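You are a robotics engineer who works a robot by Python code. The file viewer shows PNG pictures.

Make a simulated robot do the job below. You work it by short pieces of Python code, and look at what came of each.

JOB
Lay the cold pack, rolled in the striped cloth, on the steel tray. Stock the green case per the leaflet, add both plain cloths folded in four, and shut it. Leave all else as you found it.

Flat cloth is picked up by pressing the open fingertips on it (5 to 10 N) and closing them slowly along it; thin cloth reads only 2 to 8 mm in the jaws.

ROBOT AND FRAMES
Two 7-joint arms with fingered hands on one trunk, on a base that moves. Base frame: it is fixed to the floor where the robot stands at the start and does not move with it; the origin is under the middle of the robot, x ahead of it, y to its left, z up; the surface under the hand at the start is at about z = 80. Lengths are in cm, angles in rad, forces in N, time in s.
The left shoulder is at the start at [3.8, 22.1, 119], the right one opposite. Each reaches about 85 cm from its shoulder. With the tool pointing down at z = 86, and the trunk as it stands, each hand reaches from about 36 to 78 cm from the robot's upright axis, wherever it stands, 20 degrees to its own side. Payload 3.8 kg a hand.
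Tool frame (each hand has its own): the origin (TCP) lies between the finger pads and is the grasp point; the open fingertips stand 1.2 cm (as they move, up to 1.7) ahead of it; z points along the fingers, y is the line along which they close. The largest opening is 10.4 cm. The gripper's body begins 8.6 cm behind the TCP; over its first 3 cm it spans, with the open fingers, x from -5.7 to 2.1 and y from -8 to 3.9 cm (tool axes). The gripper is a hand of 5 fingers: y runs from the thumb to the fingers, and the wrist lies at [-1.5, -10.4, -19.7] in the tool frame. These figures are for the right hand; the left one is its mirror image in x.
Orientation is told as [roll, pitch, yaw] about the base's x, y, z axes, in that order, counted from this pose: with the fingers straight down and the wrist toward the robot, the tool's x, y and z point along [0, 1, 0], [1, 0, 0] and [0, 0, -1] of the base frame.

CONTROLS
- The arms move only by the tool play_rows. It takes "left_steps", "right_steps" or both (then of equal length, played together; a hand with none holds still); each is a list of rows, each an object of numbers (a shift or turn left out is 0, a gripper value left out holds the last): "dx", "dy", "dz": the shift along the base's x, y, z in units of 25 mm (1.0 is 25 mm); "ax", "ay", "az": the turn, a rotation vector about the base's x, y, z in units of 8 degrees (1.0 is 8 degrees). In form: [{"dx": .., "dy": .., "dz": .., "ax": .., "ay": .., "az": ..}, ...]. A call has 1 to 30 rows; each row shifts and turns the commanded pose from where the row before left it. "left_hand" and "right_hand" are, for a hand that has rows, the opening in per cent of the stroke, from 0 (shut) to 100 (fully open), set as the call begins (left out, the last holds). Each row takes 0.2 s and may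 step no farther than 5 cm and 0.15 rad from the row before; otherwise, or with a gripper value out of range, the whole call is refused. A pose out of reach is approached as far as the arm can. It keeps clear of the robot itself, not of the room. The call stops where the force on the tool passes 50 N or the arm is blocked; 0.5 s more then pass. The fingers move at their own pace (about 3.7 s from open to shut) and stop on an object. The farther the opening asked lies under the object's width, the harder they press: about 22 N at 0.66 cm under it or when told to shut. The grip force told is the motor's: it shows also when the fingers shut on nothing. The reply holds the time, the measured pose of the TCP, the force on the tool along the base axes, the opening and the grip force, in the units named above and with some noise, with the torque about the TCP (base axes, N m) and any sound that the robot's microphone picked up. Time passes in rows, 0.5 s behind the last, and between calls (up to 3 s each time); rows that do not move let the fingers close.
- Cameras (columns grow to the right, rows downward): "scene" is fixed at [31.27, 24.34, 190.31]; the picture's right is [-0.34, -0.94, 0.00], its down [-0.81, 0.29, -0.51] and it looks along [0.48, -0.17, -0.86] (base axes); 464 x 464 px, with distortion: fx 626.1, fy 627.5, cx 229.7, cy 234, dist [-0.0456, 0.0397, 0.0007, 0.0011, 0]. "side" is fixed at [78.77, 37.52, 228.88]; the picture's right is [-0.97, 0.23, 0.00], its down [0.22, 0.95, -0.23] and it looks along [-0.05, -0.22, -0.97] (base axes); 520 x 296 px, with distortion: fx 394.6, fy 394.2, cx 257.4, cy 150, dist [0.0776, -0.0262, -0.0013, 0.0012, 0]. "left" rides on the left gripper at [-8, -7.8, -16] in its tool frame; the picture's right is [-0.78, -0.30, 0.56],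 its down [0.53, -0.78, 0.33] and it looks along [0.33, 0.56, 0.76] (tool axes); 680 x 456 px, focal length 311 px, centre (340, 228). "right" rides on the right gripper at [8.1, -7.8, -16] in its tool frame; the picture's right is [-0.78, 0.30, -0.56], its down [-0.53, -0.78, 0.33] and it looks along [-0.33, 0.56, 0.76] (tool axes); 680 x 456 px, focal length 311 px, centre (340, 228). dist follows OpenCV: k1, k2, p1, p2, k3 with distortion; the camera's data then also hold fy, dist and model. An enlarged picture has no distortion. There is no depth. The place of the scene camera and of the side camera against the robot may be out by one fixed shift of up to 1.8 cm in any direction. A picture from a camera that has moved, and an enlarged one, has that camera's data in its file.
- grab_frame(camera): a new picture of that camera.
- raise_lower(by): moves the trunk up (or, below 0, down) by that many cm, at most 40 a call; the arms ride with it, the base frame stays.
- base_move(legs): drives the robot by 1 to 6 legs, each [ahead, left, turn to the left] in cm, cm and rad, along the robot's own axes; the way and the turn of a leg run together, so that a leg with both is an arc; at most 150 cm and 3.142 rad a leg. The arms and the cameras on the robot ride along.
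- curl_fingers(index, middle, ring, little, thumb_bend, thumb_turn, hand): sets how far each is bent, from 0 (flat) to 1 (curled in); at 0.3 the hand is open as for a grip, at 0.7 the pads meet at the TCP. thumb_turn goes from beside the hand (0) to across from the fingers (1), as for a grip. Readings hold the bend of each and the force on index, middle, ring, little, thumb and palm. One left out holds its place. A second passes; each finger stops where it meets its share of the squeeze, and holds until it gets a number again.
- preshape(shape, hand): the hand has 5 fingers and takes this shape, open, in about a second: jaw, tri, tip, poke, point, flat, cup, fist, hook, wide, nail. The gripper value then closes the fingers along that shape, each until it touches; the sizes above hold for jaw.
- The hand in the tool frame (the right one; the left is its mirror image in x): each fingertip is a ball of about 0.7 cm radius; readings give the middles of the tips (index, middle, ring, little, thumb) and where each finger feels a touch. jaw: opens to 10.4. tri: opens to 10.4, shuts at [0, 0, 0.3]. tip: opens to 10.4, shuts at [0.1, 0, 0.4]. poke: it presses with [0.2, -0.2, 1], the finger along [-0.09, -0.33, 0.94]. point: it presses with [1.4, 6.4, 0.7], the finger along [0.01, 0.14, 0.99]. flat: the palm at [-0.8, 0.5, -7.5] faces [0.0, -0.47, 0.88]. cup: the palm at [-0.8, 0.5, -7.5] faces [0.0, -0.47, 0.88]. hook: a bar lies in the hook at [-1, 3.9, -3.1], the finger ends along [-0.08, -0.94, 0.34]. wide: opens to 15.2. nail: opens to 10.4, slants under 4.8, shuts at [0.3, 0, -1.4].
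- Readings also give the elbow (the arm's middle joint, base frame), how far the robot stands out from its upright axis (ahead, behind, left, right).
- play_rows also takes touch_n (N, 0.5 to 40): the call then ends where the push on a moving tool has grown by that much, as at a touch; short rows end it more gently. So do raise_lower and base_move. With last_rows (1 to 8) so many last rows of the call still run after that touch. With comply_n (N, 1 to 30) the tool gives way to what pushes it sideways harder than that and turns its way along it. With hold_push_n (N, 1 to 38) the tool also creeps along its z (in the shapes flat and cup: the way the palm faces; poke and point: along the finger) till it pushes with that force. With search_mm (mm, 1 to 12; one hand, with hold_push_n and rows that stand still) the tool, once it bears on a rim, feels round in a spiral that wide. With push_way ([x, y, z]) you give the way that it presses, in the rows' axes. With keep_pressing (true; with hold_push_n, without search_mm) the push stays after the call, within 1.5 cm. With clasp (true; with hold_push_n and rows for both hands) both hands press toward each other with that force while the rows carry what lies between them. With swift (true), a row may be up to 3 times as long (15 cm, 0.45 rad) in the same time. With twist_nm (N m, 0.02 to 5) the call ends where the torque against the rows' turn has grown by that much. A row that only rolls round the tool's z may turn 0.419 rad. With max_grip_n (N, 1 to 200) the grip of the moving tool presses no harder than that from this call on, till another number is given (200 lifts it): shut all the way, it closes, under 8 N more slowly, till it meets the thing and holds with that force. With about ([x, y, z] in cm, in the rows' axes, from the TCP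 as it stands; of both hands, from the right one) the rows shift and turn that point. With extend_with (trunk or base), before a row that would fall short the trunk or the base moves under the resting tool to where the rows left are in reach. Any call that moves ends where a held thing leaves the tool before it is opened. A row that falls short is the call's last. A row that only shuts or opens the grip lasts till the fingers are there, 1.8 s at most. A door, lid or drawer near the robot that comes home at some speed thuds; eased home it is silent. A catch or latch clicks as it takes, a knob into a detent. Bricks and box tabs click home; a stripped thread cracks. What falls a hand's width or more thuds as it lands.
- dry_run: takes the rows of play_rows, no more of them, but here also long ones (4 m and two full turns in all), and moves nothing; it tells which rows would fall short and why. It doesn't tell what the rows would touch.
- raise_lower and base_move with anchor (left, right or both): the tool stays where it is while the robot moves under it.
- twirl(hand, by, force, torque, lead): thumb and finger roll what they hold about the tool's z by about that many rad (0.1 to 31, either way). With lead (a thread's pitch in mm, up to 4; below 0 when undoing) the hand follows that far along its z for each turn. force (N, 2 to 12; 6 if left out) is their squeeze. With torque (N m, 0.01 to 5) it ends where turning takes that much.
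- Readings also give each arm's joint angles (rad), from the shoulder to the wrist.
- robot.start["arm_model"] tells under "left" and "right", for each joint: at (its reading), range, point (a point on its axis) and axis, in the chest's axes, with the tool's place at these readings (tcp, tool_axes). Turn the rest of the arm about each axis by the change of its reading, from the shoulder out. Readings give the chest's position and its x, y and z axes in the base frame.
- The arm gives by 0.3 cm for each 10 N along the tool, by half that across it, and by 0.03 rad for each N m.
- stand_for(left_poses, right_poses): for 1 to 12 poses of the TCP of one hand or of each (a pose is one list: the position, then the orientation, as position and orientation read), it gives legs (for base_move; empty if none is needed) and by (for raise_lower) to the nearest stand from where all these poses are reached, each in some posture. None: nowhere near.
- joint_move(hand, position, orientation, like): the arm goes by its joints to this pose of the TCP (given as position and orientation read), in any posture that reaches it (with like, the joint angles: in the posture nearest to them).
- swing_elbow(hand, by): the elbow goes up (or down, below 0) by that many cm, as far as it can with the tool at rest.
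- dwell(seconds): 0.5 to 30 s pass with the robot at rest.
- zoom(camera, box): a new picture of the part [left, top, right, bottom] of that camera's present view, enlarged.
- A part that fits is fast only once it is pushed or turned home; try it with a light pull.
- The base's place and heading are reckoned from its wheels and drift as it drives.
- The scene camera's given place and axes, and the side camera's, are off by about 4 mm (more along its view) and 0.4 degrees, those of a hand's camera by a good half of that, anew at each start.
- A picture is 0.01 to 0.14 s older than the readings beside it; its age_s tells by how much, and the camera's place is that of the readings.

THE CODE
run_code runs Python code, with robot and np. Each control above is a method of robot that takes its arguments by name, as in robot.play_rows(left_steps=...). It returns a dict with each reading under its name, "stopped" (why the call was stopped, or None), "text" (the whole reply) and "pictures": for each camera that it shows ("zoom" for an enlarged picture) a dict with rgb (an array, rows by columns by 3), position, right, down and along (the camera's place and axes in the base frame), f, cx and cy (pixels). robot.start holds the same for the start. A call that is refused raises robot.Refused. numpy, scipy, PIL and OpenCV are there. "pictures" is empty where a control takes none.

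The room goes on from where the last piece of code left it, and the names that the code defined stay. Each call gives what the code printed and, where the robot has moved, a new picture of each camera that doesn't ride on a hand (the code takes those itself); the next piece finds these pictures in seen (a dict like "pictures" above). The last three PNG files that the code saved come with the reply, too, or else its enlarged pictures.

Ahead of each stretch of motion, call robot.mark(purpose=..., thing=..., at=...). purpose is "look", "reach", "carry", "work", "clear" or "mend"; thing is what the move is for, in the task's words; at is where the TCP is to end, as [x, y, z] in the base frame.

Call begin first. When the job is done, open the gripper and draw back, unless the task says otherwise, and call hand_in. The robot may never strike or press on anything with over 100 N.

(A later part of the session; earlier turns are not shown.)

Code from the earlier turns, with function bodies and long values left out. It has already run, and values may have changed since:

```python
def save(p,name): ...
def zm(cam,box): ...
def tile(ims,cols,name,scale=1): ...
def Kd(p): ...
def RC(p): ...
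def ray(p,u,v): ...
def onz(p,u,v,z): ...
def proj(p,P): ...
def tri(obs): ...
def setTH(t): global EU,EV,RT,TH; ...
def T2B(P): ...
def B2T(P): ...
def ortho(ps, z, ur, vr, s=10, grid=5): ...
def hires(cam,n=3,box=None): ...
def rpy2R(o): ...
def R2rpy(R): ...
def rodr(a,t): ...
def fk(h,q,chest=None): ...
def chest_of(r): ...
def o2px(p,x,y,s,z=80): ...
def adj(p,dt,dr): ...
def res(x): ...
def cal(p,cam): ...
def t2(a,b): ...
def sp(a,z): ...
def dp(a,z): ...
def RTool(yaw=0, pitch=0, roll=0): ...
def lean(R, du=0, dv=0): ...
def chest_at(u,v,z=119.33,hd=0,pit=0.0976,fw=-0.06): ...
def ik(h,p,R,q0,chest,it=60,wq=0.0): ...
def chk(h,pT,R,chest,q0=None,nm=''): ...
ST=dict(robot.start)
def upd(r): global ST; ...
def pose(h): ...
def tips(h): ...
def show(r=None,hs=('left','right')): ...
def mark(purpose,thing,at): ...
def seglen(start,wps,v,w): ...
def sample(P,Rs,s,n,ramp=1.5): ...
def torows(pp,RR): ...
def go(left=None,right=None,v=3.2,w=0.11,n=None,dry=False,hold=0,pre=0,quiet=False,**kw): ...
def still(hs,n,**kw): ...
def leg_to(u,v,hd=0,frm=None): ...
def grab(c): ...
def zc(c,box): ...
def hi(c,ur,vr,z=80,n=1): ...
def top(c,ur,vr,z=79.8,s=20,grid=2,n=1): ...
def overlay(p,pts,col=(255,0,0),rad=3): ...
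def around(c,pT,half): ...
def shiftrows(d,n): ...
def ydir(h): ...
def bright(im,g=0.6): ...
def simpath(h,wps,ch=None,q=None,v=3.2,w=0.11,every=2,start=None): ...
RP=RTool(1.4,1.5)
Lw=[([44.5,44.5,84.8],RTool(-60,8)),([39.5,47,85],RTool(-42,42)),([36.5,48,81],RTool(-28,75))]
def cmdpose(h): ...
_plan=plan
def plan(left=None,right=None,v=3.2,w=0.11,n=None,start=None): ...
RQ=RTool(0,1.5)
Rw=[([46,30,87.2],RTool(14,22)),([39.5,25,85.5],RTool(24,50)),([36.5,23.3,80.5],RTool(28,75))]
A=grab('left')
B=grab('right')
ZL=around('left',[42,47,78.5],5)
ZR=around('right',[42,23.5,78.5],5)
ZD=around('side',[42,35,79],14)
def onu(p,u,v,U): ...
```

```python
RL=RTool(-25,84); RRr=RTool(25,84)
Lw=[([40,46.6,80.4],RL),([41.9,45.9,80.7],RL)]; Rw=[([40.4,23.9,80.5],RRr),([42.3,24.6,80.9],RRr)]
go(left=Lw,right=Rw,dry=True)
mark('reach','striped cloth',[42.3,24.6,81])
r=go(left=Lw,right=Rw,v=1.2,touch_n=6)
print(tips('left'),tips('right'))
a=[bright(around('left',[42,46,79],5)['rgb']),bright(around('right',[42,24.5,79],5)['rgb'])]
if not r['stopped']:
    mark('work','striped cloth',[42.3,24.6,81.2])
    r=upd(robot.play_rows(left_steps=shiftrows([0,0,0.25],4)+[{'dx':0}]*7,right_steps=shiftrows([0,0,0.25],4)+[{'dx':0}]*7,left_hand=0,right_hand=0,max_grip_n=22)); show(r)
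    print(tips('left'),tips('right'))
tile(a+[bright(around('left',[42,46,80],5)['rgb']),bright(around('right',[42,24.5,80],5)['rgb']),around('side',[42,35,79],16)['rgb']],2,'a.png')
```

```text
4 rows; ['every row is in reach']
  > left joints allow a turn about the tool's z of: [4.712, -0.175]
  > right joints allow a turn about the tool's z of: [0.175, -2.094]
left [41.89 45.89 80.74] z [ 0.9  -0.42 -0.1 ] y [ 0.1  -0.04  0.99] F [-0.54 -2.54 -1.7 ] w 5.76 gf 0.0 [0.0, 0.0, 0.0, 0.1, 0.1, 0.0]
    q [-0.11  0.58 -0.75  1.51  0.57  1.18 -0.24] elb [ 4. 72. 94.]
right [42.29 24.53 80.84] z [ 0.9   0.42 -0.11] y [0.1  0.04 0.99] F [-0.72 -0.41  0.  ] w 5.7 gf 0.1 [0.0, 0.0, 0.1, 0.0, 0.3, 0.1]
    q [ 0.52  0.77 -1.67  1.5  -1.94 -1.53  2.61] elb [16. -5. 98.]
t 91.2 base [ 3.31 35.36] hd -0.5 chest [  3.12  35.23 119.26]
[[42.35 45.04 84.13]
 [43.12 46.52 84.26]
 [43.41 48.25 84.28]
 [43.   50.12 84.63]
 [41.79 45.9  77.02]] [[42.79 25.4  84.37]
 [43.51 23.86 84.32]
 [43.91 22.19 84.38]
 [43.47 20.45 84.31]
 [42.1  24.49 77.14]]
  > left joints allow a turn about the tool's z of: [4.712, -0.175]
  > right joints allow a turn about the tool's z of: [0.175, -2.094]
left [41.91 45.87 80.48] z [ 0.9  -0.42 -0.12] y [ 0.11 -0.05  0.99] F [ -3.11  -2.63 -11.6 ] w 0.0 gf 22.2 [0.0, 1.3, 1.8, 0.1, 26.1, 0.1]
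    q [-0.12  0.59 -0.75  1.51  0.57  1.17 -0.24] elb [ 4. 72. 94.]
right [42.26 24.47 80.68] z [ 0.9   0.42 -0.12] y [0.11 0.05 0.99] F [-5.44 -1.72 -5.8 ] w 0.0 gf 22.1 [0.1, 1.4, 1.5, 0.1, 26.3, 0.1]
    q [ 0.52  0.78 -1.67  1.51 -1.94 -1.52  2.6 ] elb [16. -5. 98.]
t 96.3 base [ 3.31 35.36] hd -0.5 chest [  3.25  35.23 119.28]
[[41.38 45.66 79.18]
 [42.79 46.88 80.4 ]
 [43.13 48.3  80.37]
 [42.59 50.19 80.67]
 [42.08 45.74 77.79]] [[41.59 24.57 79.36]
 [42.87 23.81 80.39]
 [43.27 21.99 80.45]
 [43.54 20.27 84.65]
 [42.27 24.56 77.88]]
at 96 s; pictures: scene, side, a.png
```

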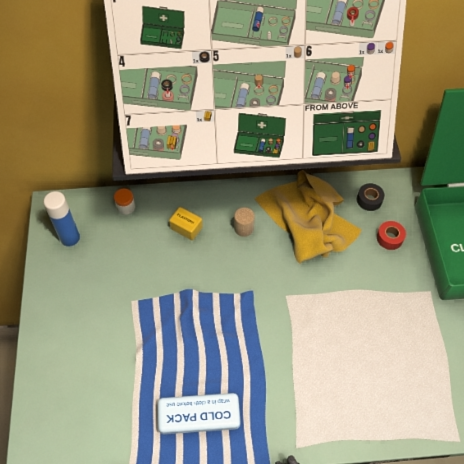

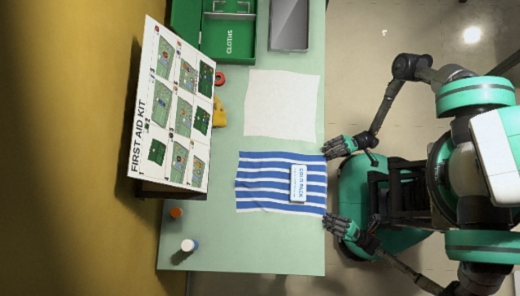

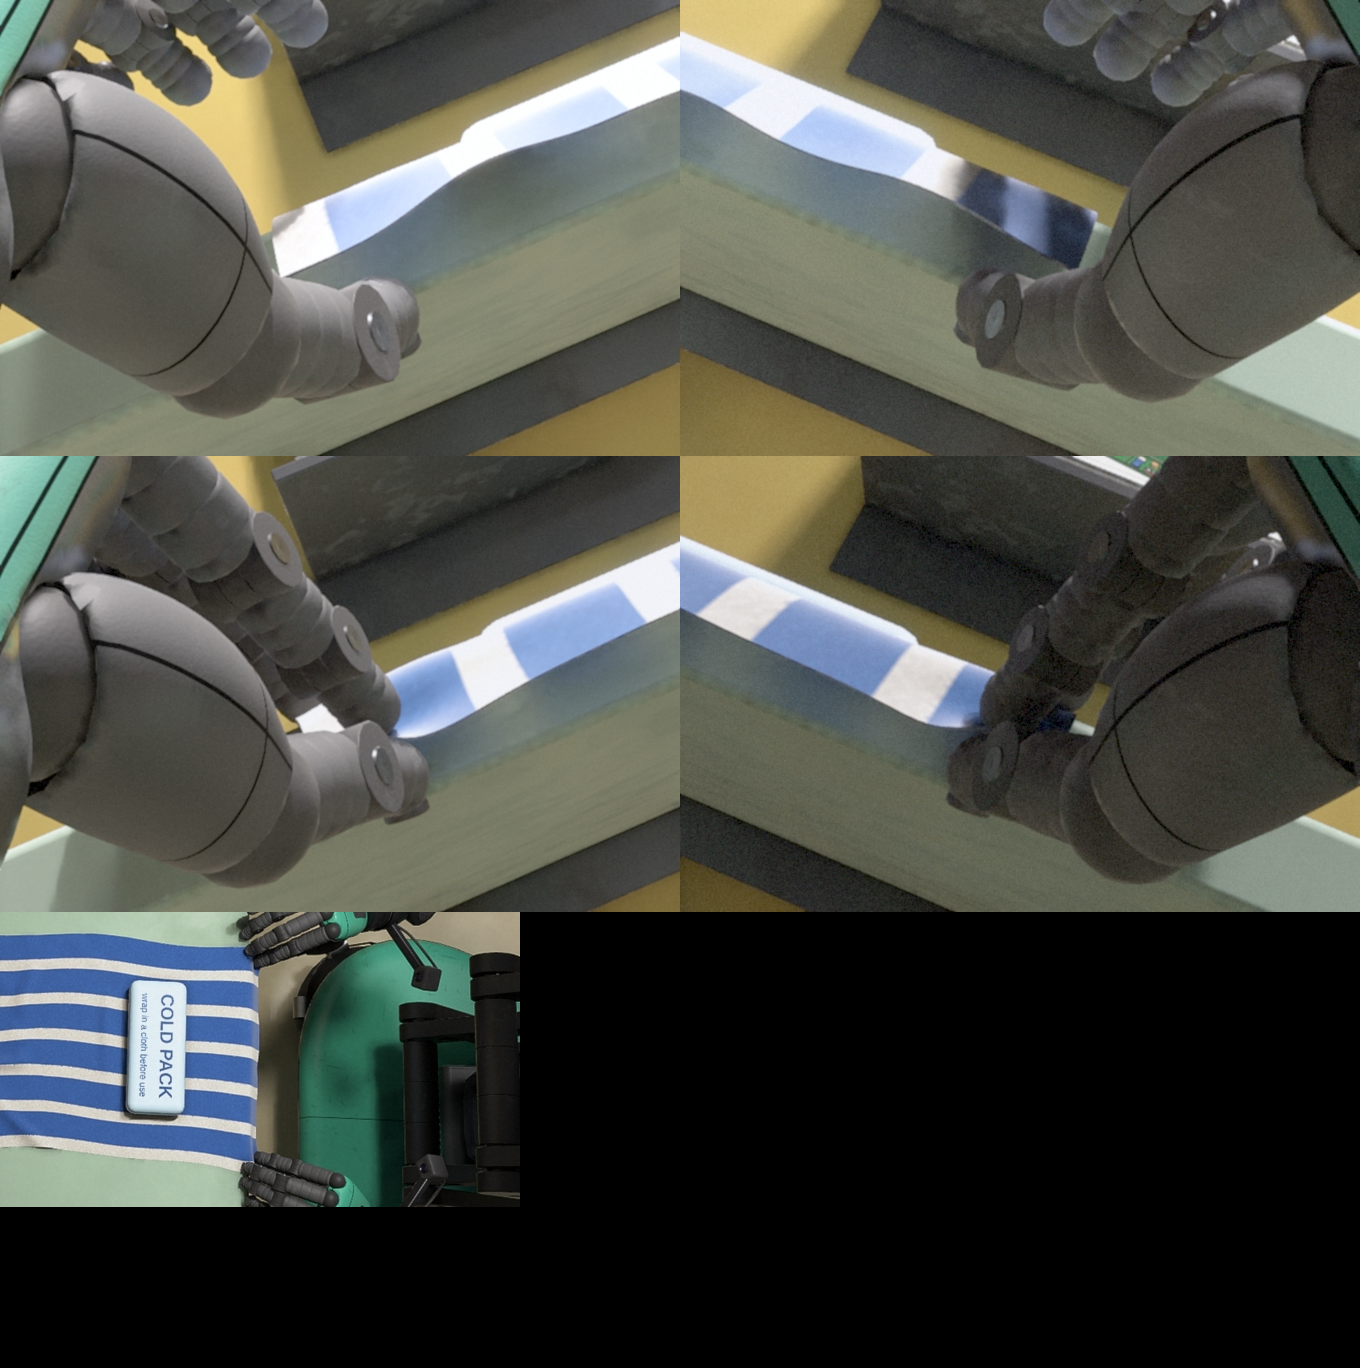

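```python
mark('mend','striped cloth',[41.6,24.6,81.0])
r=upd(robot.play_rows(left_steps=shiftrows([-0.7,0,-0.15],3)+[{'dx':0}]*5,right_steps=shiftrows([-0.7,0,-0.15],3)+[{'dx':0}]*5)); show(r)
print(tips('left'),tips('right'))
tile([bright(around('left',[42,46,80],5)['rgb']),bright(around('right',[42,24.5,80],5)['rgb']),around('side',[42,46,79],7)['rgb'],around('side',[42,24,79],7)['rgb']],2,'a.png')
```

```text
> left joints allow a turn about the tool's z of: [4.712, -0.175]
  > right joints allow a turn about the tool's z of: [0.175, -2.094]
left [41.82 45.86 80.46] z [ 0.9  -0.42 -0.11] y [ 0.1  -0.04  0.99] F [  6.18  -4.3  -11.9 ] w 0.0 gf 21.8 [0.1, 1.4, 1.9, 0.0, 25.6, 0.1]
    q [-0.12  0.58 -0.75  1.5   0.56  1.19 -0.24] elb [ 4. 72. 94.]
right [42.14 24.46 80.64] z [ 0.9   0.42 -0.11] y [0.1  0.04 0.99] F [ 3.03 -0.82 -6.8 ] w 0.0 gf 22.2 [0.0, 1.0, 1.8, 0.0, 24.6, 0.0]
    q [ 0.54  0.77 -1.71  1.51 -1.93 -1.55  2.6 ] elb [16. -5. 98.]
t 98.0 base [ 3.31 35.36] hd -0.5 chest [  3.51  35.22 119.3 ]
[[41.36 45.63 79.16]
 [42.7  46.87 80.39]
 [43.03 48.3  80.35]
 [42.49 50.19 80.64]
 [42.01 45.73 77.77]] [[41.47 24.62 79.26]
 [42.8  23.75 80.57]
 [43.28 21.98 80.4 ]
 [43.27 20.19 84.73]
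 [42.23 24.58 77.95]]
at 98 s; pictures: scene, side, a.png
```

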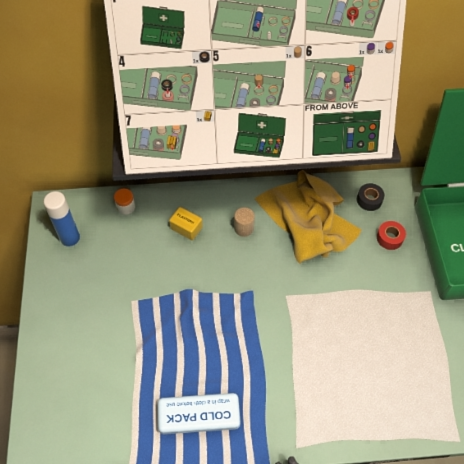

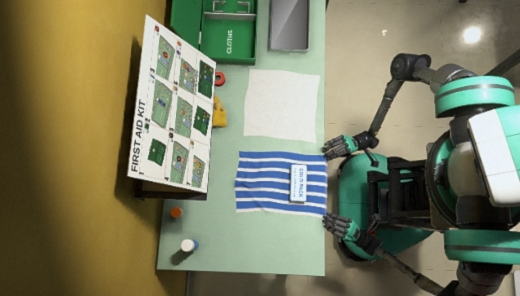

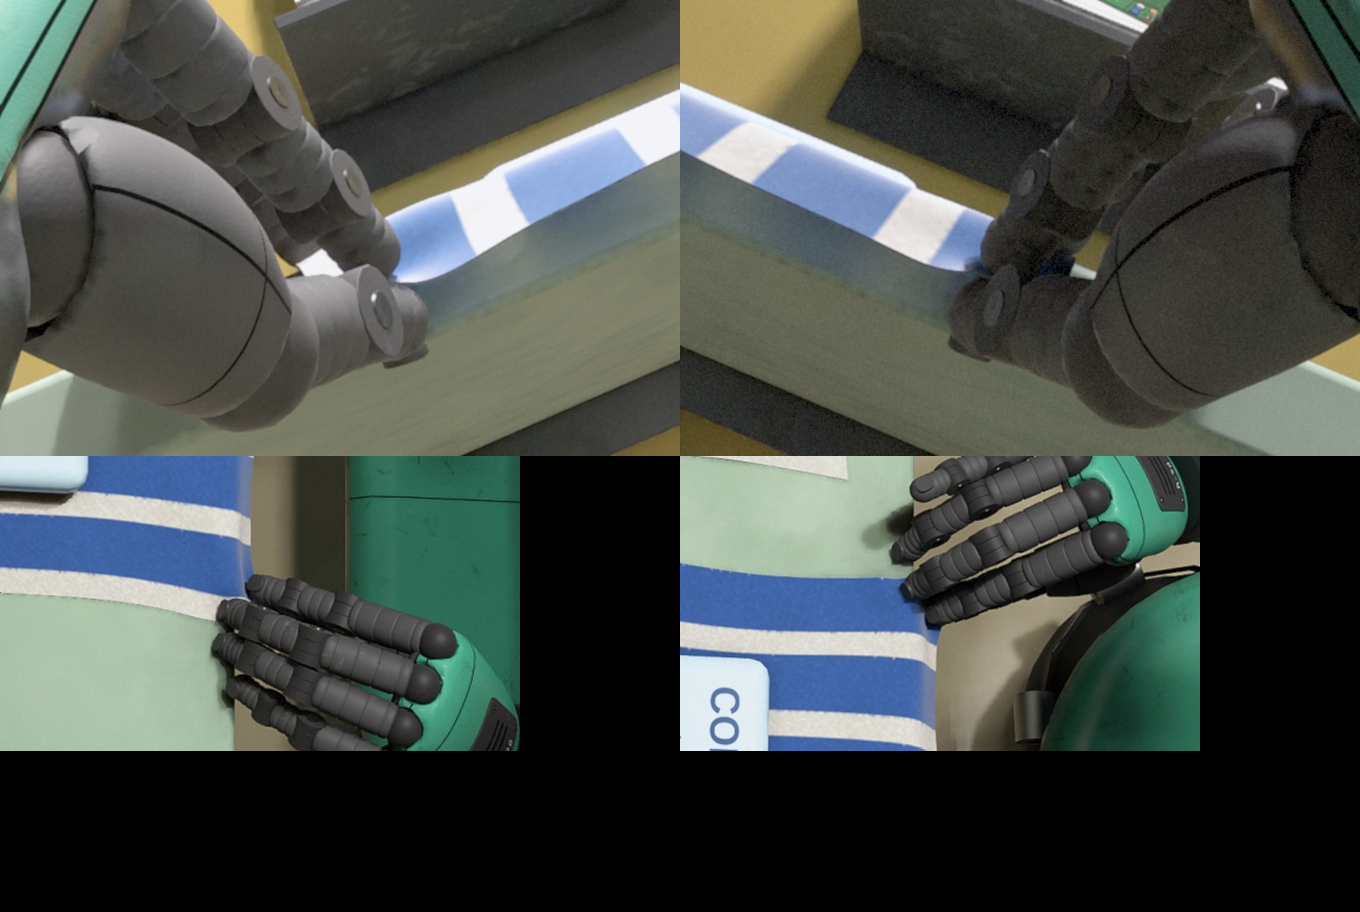

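```python
r=upd(robot.play_rows(left_steps=[{'dx':0}]*2+shiftrows([-0.3,0,-0.1],3)+[{'dx':0}]*5,right_steps=[{'dx':0}]*2+shiftrows([-0.3,0,-0.1],3)+[{'dx':0}]*5,left_hand=0,right_hand=0,max_grip_n=4)); show(r)
print(tips('left'),tips('right'))
tile([bright(around('left',[42,46,80],5)['rgb']),bright(around('right',[42,24.5,80],5)['rgb']),around('side',[42,46,79],7)['rgb'],around('side',[42,24,79],7)['rgb']],2,'a.png')
```

```text
> left joints allow a turn about the tool's z of: [4.538, -0.175]
  > right joints allow a turn about the tool's z of: [0.175, -2.094]
left [40.93 45.86 80.7 ] z [ 0.9  -0.42 -0.1 ] y [ 0.1  -0.04  0.99] F [-0.26 -2.77 -1.8 ] w 0.0 gf 4.0 [0.0, 0.0, 0.0, 0.0, 0.0, 0.0]
    q [-0.14  0.59 -0.75  1.52  0.56  1.19 -0.25] elb [ 3. 72. 94.]
right [41.35 24.54 80.86] z [ 0.9   0.42 -0.11] y [0.1  0.04 0.99] F [0.07 0.12 0.2 ] w 0.0 gf 4.3 [0.0, 0.1, 0.0, 0.0, 0.1, 0.0]
    q [ 0.53  0.78 -1.71  1.52 -1.93 -1.55  2.59] elb [16. -5. 98.]
t 100.1 base [ 3.32 35.36] hd -0.5 chest [  3.14  35.24 119.31]
[[40.87 45.11 80.6 ]
 [41.65 46.71 80.47]
 [42.02 48.38 80.56]
 [41.61 50.19 80.87]
 [41.18 45.83 79.4 ]] [[41.28 25.21 80.66]
 [42.12 23.67 80.67]
 [42.51 22.06 80.7 ]
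 [42.45 20.32 85.14]
 [41.48 24.59 79.43]]
at 100 s; pictures: scene, side, a.png
```

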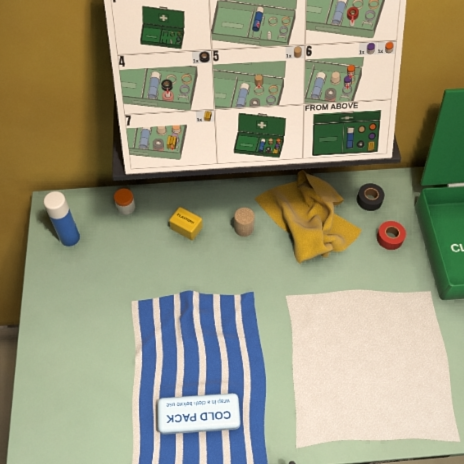

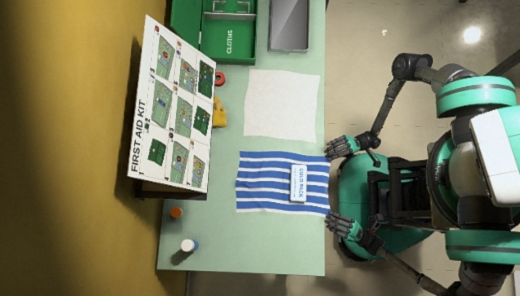

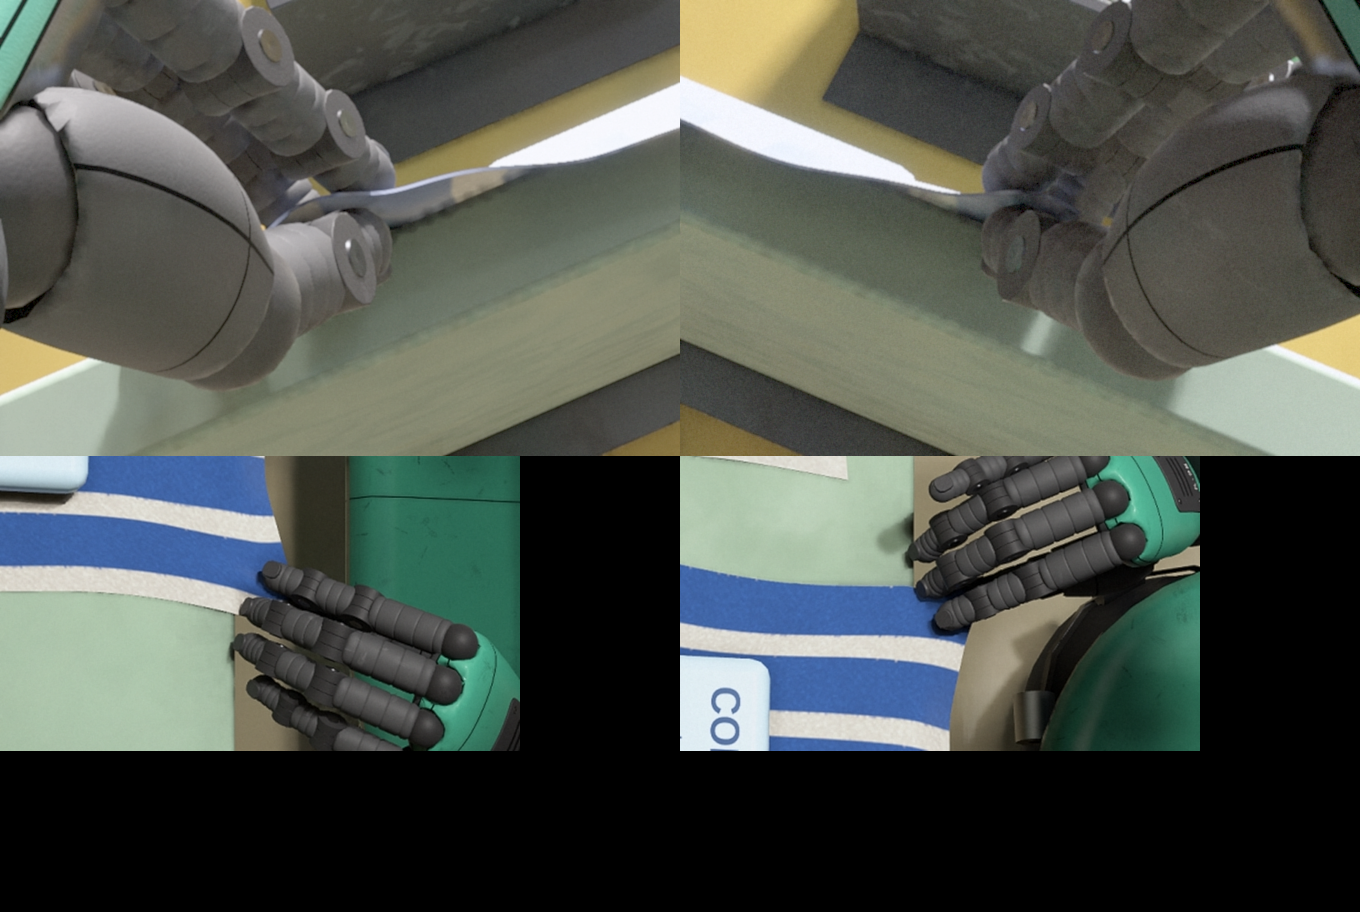

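```python
def two(pts,vl,vr,dl=(-0.4,0),yaw=25):
    Lw=[([p[0]+dl[0],vl+(p[3] if len(p)>3 else 0),p[1]+dl[1]],RTool(-yaw,p[2])) for p in pts]
    Rw=[([p[0],vr+(p[3] if len(p)>3 else 0),p[1]],RTool(yaw,p[2])) for p in pts]
    return Lw,Rw
Lw,Rw=two([(42.4,84,74,0),(46.5,87.3,52,0),(52,88,25,-0.2),(56,86.6,3,-0.3),(57.6,84.2,-10,-0.4)],46.0,24.4)
simpath('right',Lw and Rw,v=1.6,w=0.09,every=3)
go(left=Lw,right=Rw,dry=True,v=1.6,w=0.09)
mark('work','striped cloth',[57.6,24,84.2])
r=go(left=Lw,right=Rw,v=1.6,w=0.09,pre=1,left_hand=0,right_hand=0,max_grip_n=14)
tile([bright(around('left',[55,40,82],12)['rgb']),bright(around('right',[55,30,82],12)['rgb']),around('scene',[58,35,80],17)['rgb'],around('side',[58,35,80],17)['rgb']],2,'a.png',1.2)
```

```text
0 [41.35 24.54 80.86] e 0.0 0.00 [ 0.53  0.77 -1.71  1.52 -1.93 -1.56  2.59] elb [16. -5. 98.] wr [23. 14. 73.]
3 [42.55 24.4  84.24] e 0.0 0.00 [ 0.6   0.97 -1.69  1.85 -1.78 -1.3   2.46] elb [ 16.  -9. 102.] wr [23. 14. 80.]
6 [45.36 24.4  86.84] e 0.0 0.00 [ 0.7   1.13 -1.62  2.12 -1.43 -0.97  2.26] elb [ 15. -12. 106.] wr [26. 14. 89.]
9 [48.44 24.35 87.68] e 0.0 0.00 [ 0.85  1.17 -1.55  2.22 -0.86 -0.73  1.91] elb [ 17. -13. 109.] wr [30. 14. 95.]
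12 [51.57 24.21 87.99] e 0.0 0.00 [ 1.12  1.12 -1.59  2.18 -0.12 -0.67  1.44] elb [ 20. -12. 111.] wr [ 36.  15. 101.]
15 [54.51 24.14 87.42] e 0.0 0.00 [ 1.4   0.99 -1.7   2.02  0.52 -0.72  1.06] elb [ 25. -10. 114.] wr [ 42.  17. 105.]
18 [56.84 24.06 85.66] e 0.0 0.00 [ 1.53  0.8  -1.77  1.75  1.01 -0.82  0.75] elb [ 29.  -6. 115.] wr [ 49.  19. 106.]
20 [57.6 24.  84.2] e 0.0 0.00 [ 1.54  0.7  -1.78  1.6   1.17 -0.88  0.63] elb [ 31.  -4. 115.] wr [ 52.  20. 105.]
20 rows; ['every row is in reach']
  > left joints allow a turn about the tool's z of: [1.571, -1.92]
  > right joints allow a turn about the tool's z of: [2.269, -1.571]
left [57.08 45.44 84.35] z [-0.15  0.07 -0.99] y [ 0.89 -0.42 -0.17] F [ 0.19 -4.41  0.1 ] w 0.0 gf 14.2 [0.0, 0.0, 0.0, 0.0, 0.0, 0.0]
    q [ 0.58  0.21 -0.41  1.63  0.4  -1.51  0.02] elb [23. 62. 95.]
right [57.55 24.36 84.38] z [-0.16 -0.07 -0.99] y [ 0.89  0.42 -0.17] F [-0.59  4.72  0.1 ] w 0.0 gf 14.8 [0.0, 0.0, 0.0, 0.0, 0.0, 0.1]
    q [ 1.54  0.7  -1.77  1.61  1.18 -0.88  0.62] elb [ 31.  -4. 115.]
t 104.9 base [ 3.31 35.36] hd -0.5 chest [  3.11  35.22 119.3 ]
at 105 s; pictures: scene, side, a.png
```

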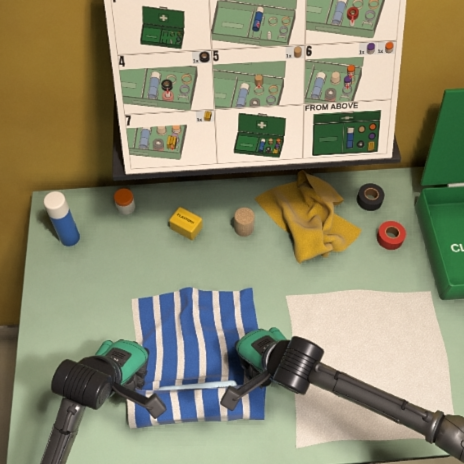

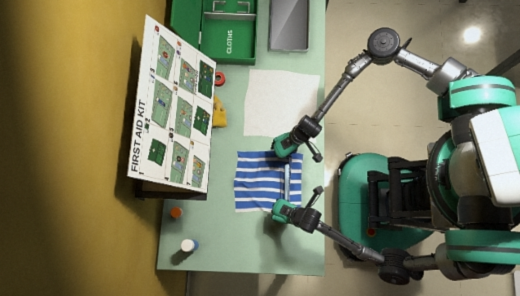

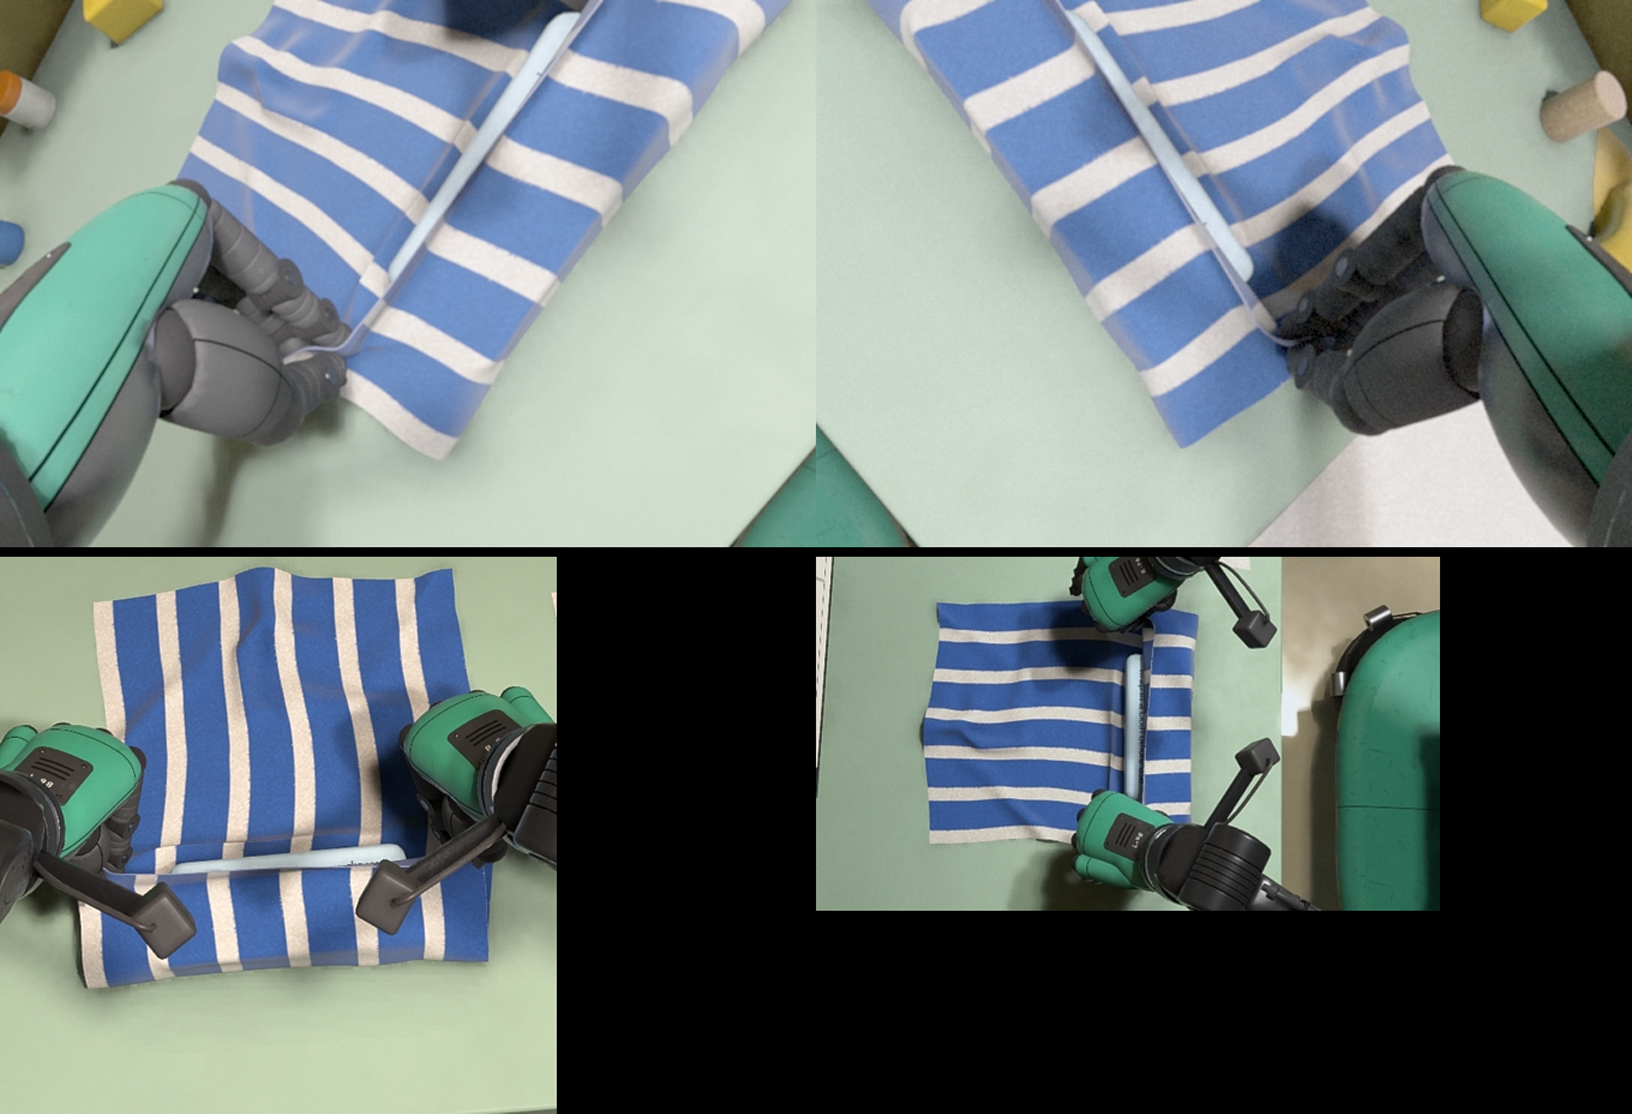

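```python
mark('clear','striped cloth',[59,24.5,86])
r=go(left=[([57.5,45.0,83.9],RTool(-25,-14))],right=[([57.9,24.8,83.9],RTool(25,-14))],n=2,quiet=True)
r=go(left=[([58.6,45.6,86.3],RTool(-24,-12))],right=[([59,24.2,86.3],RTool(24,-12))],pre=1,n=3,left_hand=25,right_hand=25,quiet=True)
RL=RTool(-18,1); RRr=RTool(18,1)
mark('reach','striped cloth',[71,26,81])
r=go(left=[([65,44.6,86.2],RTool(-20,-4)),([70.2,43.8,82.8],RL)],right=[([65.5,25.2,86.2],RTool(20,-4)),([71.0,26.0,82.8],RRr)],v=1.6,left_hand=72,right_hand=72)
print(tips('left'),tips('right'))
tile([top('left',(50,82),(26,52),s=20),top('right',(50,82),(18,44),s=20),around('scene',[64,35,80],17)['rgb'],around('side',[64,35,80],17)['rgb']],2,'a.png',1.1)
```

```text
> left joints allow a turn about the tool's z of: [0.698, -1.222]
  > right joints allow a turn about the tool's z of: [1.222, -0.175]
left [70.19 43.82 82.85] z [ 0.02 -0.   -1.  ] y [ 0.95 -0.31  0.02] F [ 0.34 -0.11  0.1 ] w 7.31 gf 0.2 [0.0, 0.1, 0.1, 0.0, 0.0, 0.1]
    q [ 0.91  0.18 -0.61  1.07  0.46 -1.04  0.13] elb [ 30.  61. 101.]
right [70.98 26.04 82.79] z [ 0.02  0.   -1.  ] y [0.95 0.31 0.02] F [-0.12  0.07 -0.1 ] w 7.62 gf 0.1 [0.0, 0.0, 0.0, 0.0, 0.0, 0.1]
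    q [ 1.44  0.38 -1.7   1.01  1.16 -0.67  0.53] elb [ 34.   5. 112.]
t 110.6 base [ 3.31 35.36] hd -0.5 chest [  3.14  35.25 119.31]
[[74.21 41.88 82.51]
 [74.86 43.51 82.54]
 [75.32 45.07 82.98]
 [75.54 46.49 84.33]
 [65.93 45.27 82.4 ]] [[75.07 28.01 82.49]
 [75.61 26.35 82.52]
 [76.13 24.76 82.68]
 [76.63 23.4  84.23]
 [66.72 24.65 82.47]]
at 111 s; pictures: scene, side, a.png
```

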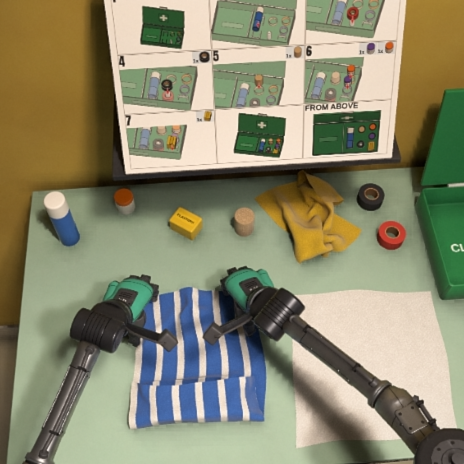

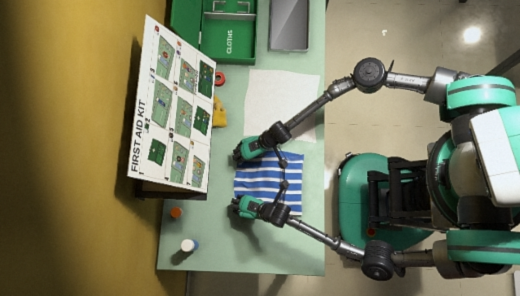

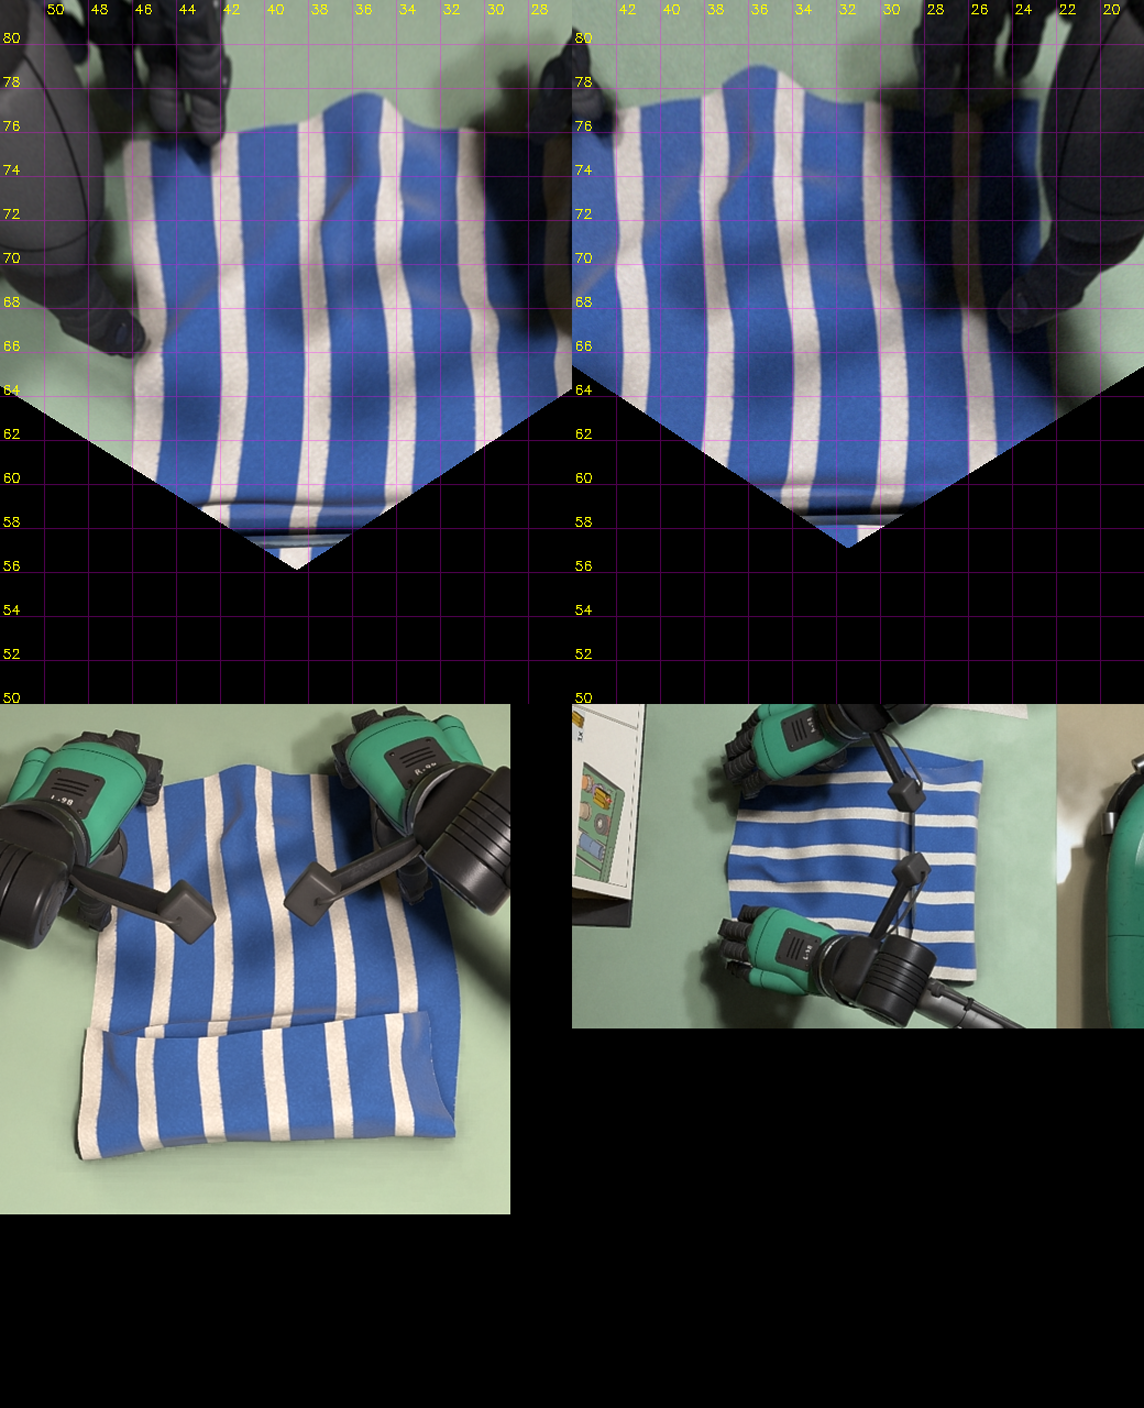

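```python
mark('work','striped cloth',[68.5,25.5,81])
r=go(left=[([70.0,43.4,81.15],RL)],right=[([71.4,25.3,81.25],RRr)],n=3,hold=5,hold_push_n=8)
r=upd(robot.play_rows(left_steps=shiftrows([-2.6,-0.3,0],12)+[{'dx':0}]*4,right_steps=shiftrows([-2.6,0.3,0],12)+[{'dx':0}]*4,left_hand=0,right_hand=0,hold_push_n=8,max_grip_n=7)); show(r)
print(tips('left'),tips('right'))
tile([bright(around('left',pose('left')[0],8)['rgb']),bright(around('right',pose('right')[0],8)['rgb']),around('scene',[64,35,80],17)['rgb'],around('side',[64,35,80],17)['rgb']],2,'a.png',1.2)
```

```text
> left joints allow a turn about the tool's z of: [0.698, -1.222]
  > right joints allow a turn about the tool's z of: [1.047, -0.175]
left [70.1  43.37 80.91] z [ 0.02 -0.   -1.  ] y [ 0.95 -0.31  0.02] F [1.4  1.32 7.8 ] w 7.46 gf 0.1 [0.0, 0.0, 0.0, 0.0, 0.5, 0.0]
    q [ 0.9   0.15 -0.62  1.01  0.45 -0.99  0.13] elb [ 30.  60. 100.]
right [71.32 25.53 81.18] z [ 0.02  0.01 -1.  ] y [0.95 0.31 0.02] F [-0.68  1.68  8.7 ] w 7.79 gf 7.2 [0.0, 0.0, 0.1, 0.0, 0.1, 0.0]
    q [ 1.4   0.35 -1.68  0.93  1.19 -0.64  0.47] elb [ 34.   6. 111.]
t 112.7 base [ 3.31 35.36] hd -0.4 chest [  2.93  35.28 119.31]
  > left joints allow a turn about the tool's z of: [1.047, -1.396]
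  > right joints allow a turn about the tool's z of: [1.396, -0.175]
left [67.34 42.99 81.07] z [ 0.02 -0.01 -1.  ] y [ 0.95 -0.3   0.02] F [-2.56  1.36  9.8 ] w 0.0 gf 0.0 [0.1, 0.0, 0.1, 0.1, 8.5, 0.0]
    q [ 0.81  0.2  -0.62  1.2   0.41 -1.05  0.19] elb [28. 62. 99.]
right [68.88 25.71 80.97] z [ 0.03  0.01 -1.  ] y [0.95 0.31 0.03] F [ 0.66 -0.13  7.2 ] w 1.97 gf 7.4 [0.3, 0.0, 0.1, 0.1, 0.1, 0.0]
    q [ 1.4   0.45 -1.7   1.11  1.05 -0.64  0.64] elb [ 33.   3. 111.]
t 116.4 base [ 3.31 35.36] hd -0.5 chest [  2.87  35.25 119.31]
[[67.26 42.36 80.76]
 [67.65 44.01 80.6 ]
 [68.18 45.62 81.04]
 [72.75 45.81 82.45]
 [66.25 43.5  80.62]] [[69.87 26.69 80.88]
 [70.54 25.08 80.81]
 [70.88 23.41 81.01]
 [71.51 22.04 82.16]
 [68.14 25.44 80.96]]
at 117 s; pictures: scene, side, a.png
```

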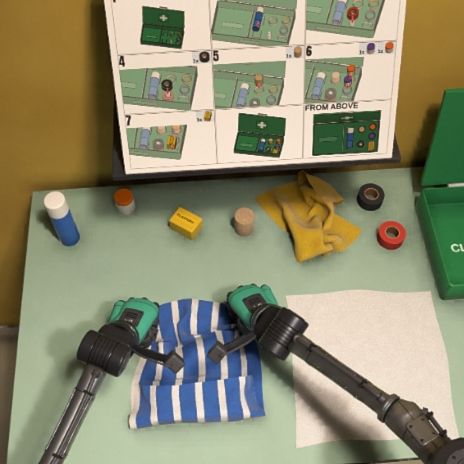

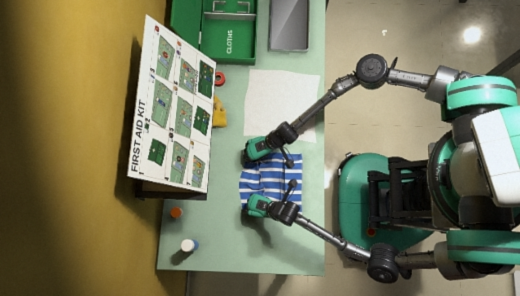

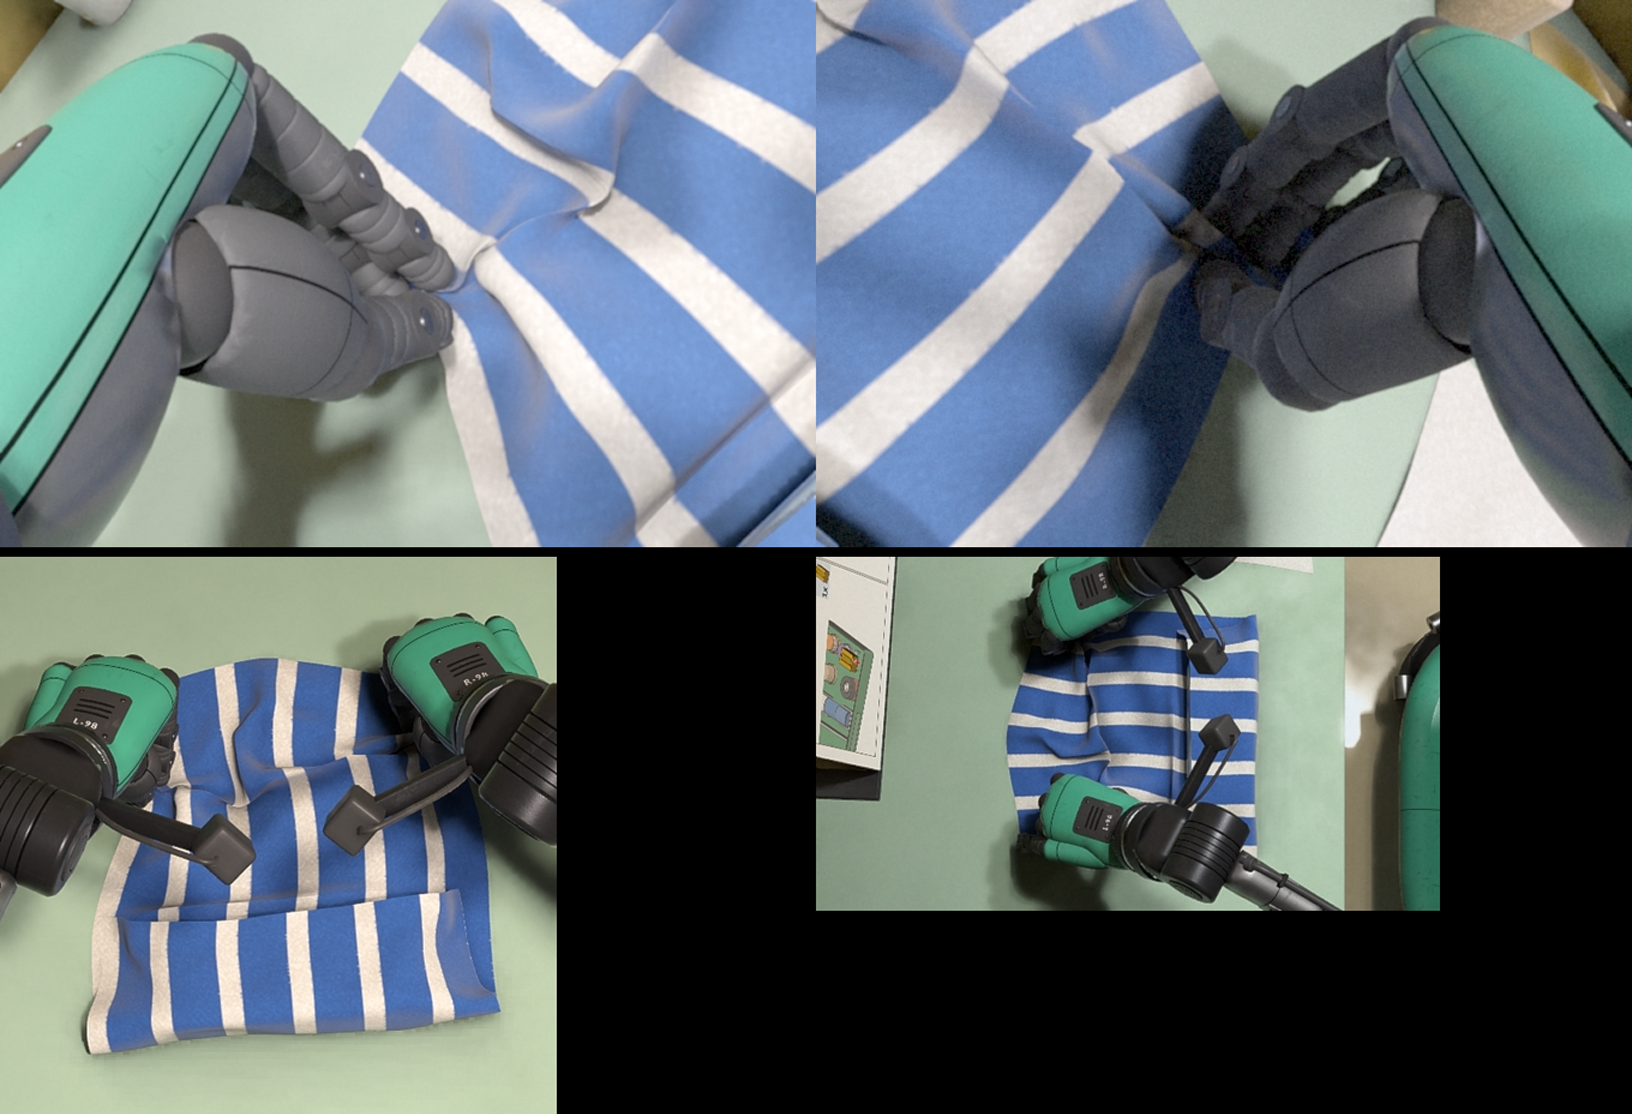

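```python
r=upd(robot.play_rows(left_steps=[{'dx':0}]*6,right_steps=[{'dx':0}]*6,left_hand=0,right_hand=0,hold_push_n=6,max_grip_n=20)); show(r)
print(tips('left'),tips('right'))
a=[bright(around('left',pose('left')[0],5)['rgb']),bright(around('right',pose('right')[0],5)['rgb'])]
r=go(left=[([66.3,43.1,84],RTool(-18,6))],right=[([67.8,25.7,84],RTool(18,6))],v=1.2)
tile(a+[bright(around('left',pose('left')[0],8)['rgb']),bright(around('right',pose('right')[0],8)['rgb']),around('scene',[64,35,80],17)['rgb'],around('side',[64,35,80],17)['rgb']],2,'a.png',1.1)
```

```text
> left joints allow a turn about the tool's z of: [1.047, -1.396]
  > right joints allow a turn about the tool's z of: [1.396, -0.175]
left [67.33 42.94 81.05] z [ 0.02 -0.01 -1.  ] y [ 0.95 -0.3   0.02] F [-0.16  0.58  5.9 ] w 0.0 gf 20.6 [0.0, 0.0, 0.1, 0.1, 3.7, 0.1]
    q [ 0.8   0.21 -0.62  1.2   0.41 -1.05  0.2 ] elb [28. 62. 98.]
right [68.94 25.67 81.06] z [ 0.03  0.01 -1.  ] y [0.95 0.31 0.03] F [-0.06 -1.26  7.3 ] w 0.58 gf 20.0 [0.1, 0.0, 0.1, 0.1, 0.0, 0.1]
    q [ 1.4   0.45 -1.7   1.12  1.05 -0.65  0.64] elb [ 33.   3. 111.]
t 118.5 base [ 3.31 35.36] hd -0.5 chest [  2.98  35.21 119.3 ]
[[67.16 42.27 80.73]
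 [67.8  43.91 80.58]
 [67.98 45.53 81.06]
 [72.44 45.76 82.37]
 [66.41 43.23 80.64]] [[69.53 26.59 80.82]
 [69.9  24.83 80.86]
 [70.23 23.17 80.91]
 [70.73 21.81 82.22]
 [68.58 25.67 81.02]]
  > left joints allow a turn about the tool's z of: [1.222, -1.745]
  > right joints allow a turn about the tool's z of: [1.745, -0.175]
left [66.31 43.19 83.95] z [ 0.09 -0.03 -1.  ] y [ 0.95 -0.31  0.1 ] F [ 0.15 -0.17 -0.5 ] w 0.0 gf 20.2 [0.0, 0.0, 0.0, 0.0, 0.1, 0.0]
    q [ 0.74  0.27 -0.59  1.4   0.4  -1.08  0.23] elb [26. 63. 97.]
right [67.72 25.62 84.03] z [ 0.09  0.03 -1.  ] y [0.95 0.31 0.09] F [ 0.11  0.34 -0.3 ] w 0.24 gf 19.9 [0.0, 0.0, 0.0, 0.1, 0.0, 0.1]
    q [ 1.42  0.56 -1.68  1.32  0.9  -0.68  0.79] elb [ 32.   0. 112.]
t 120.0 base [ 3.31 35.36] hd -0.5 chest [  3.13  35.25 119.3 ]
at 120 s; pictures: scene, side, a.png
```

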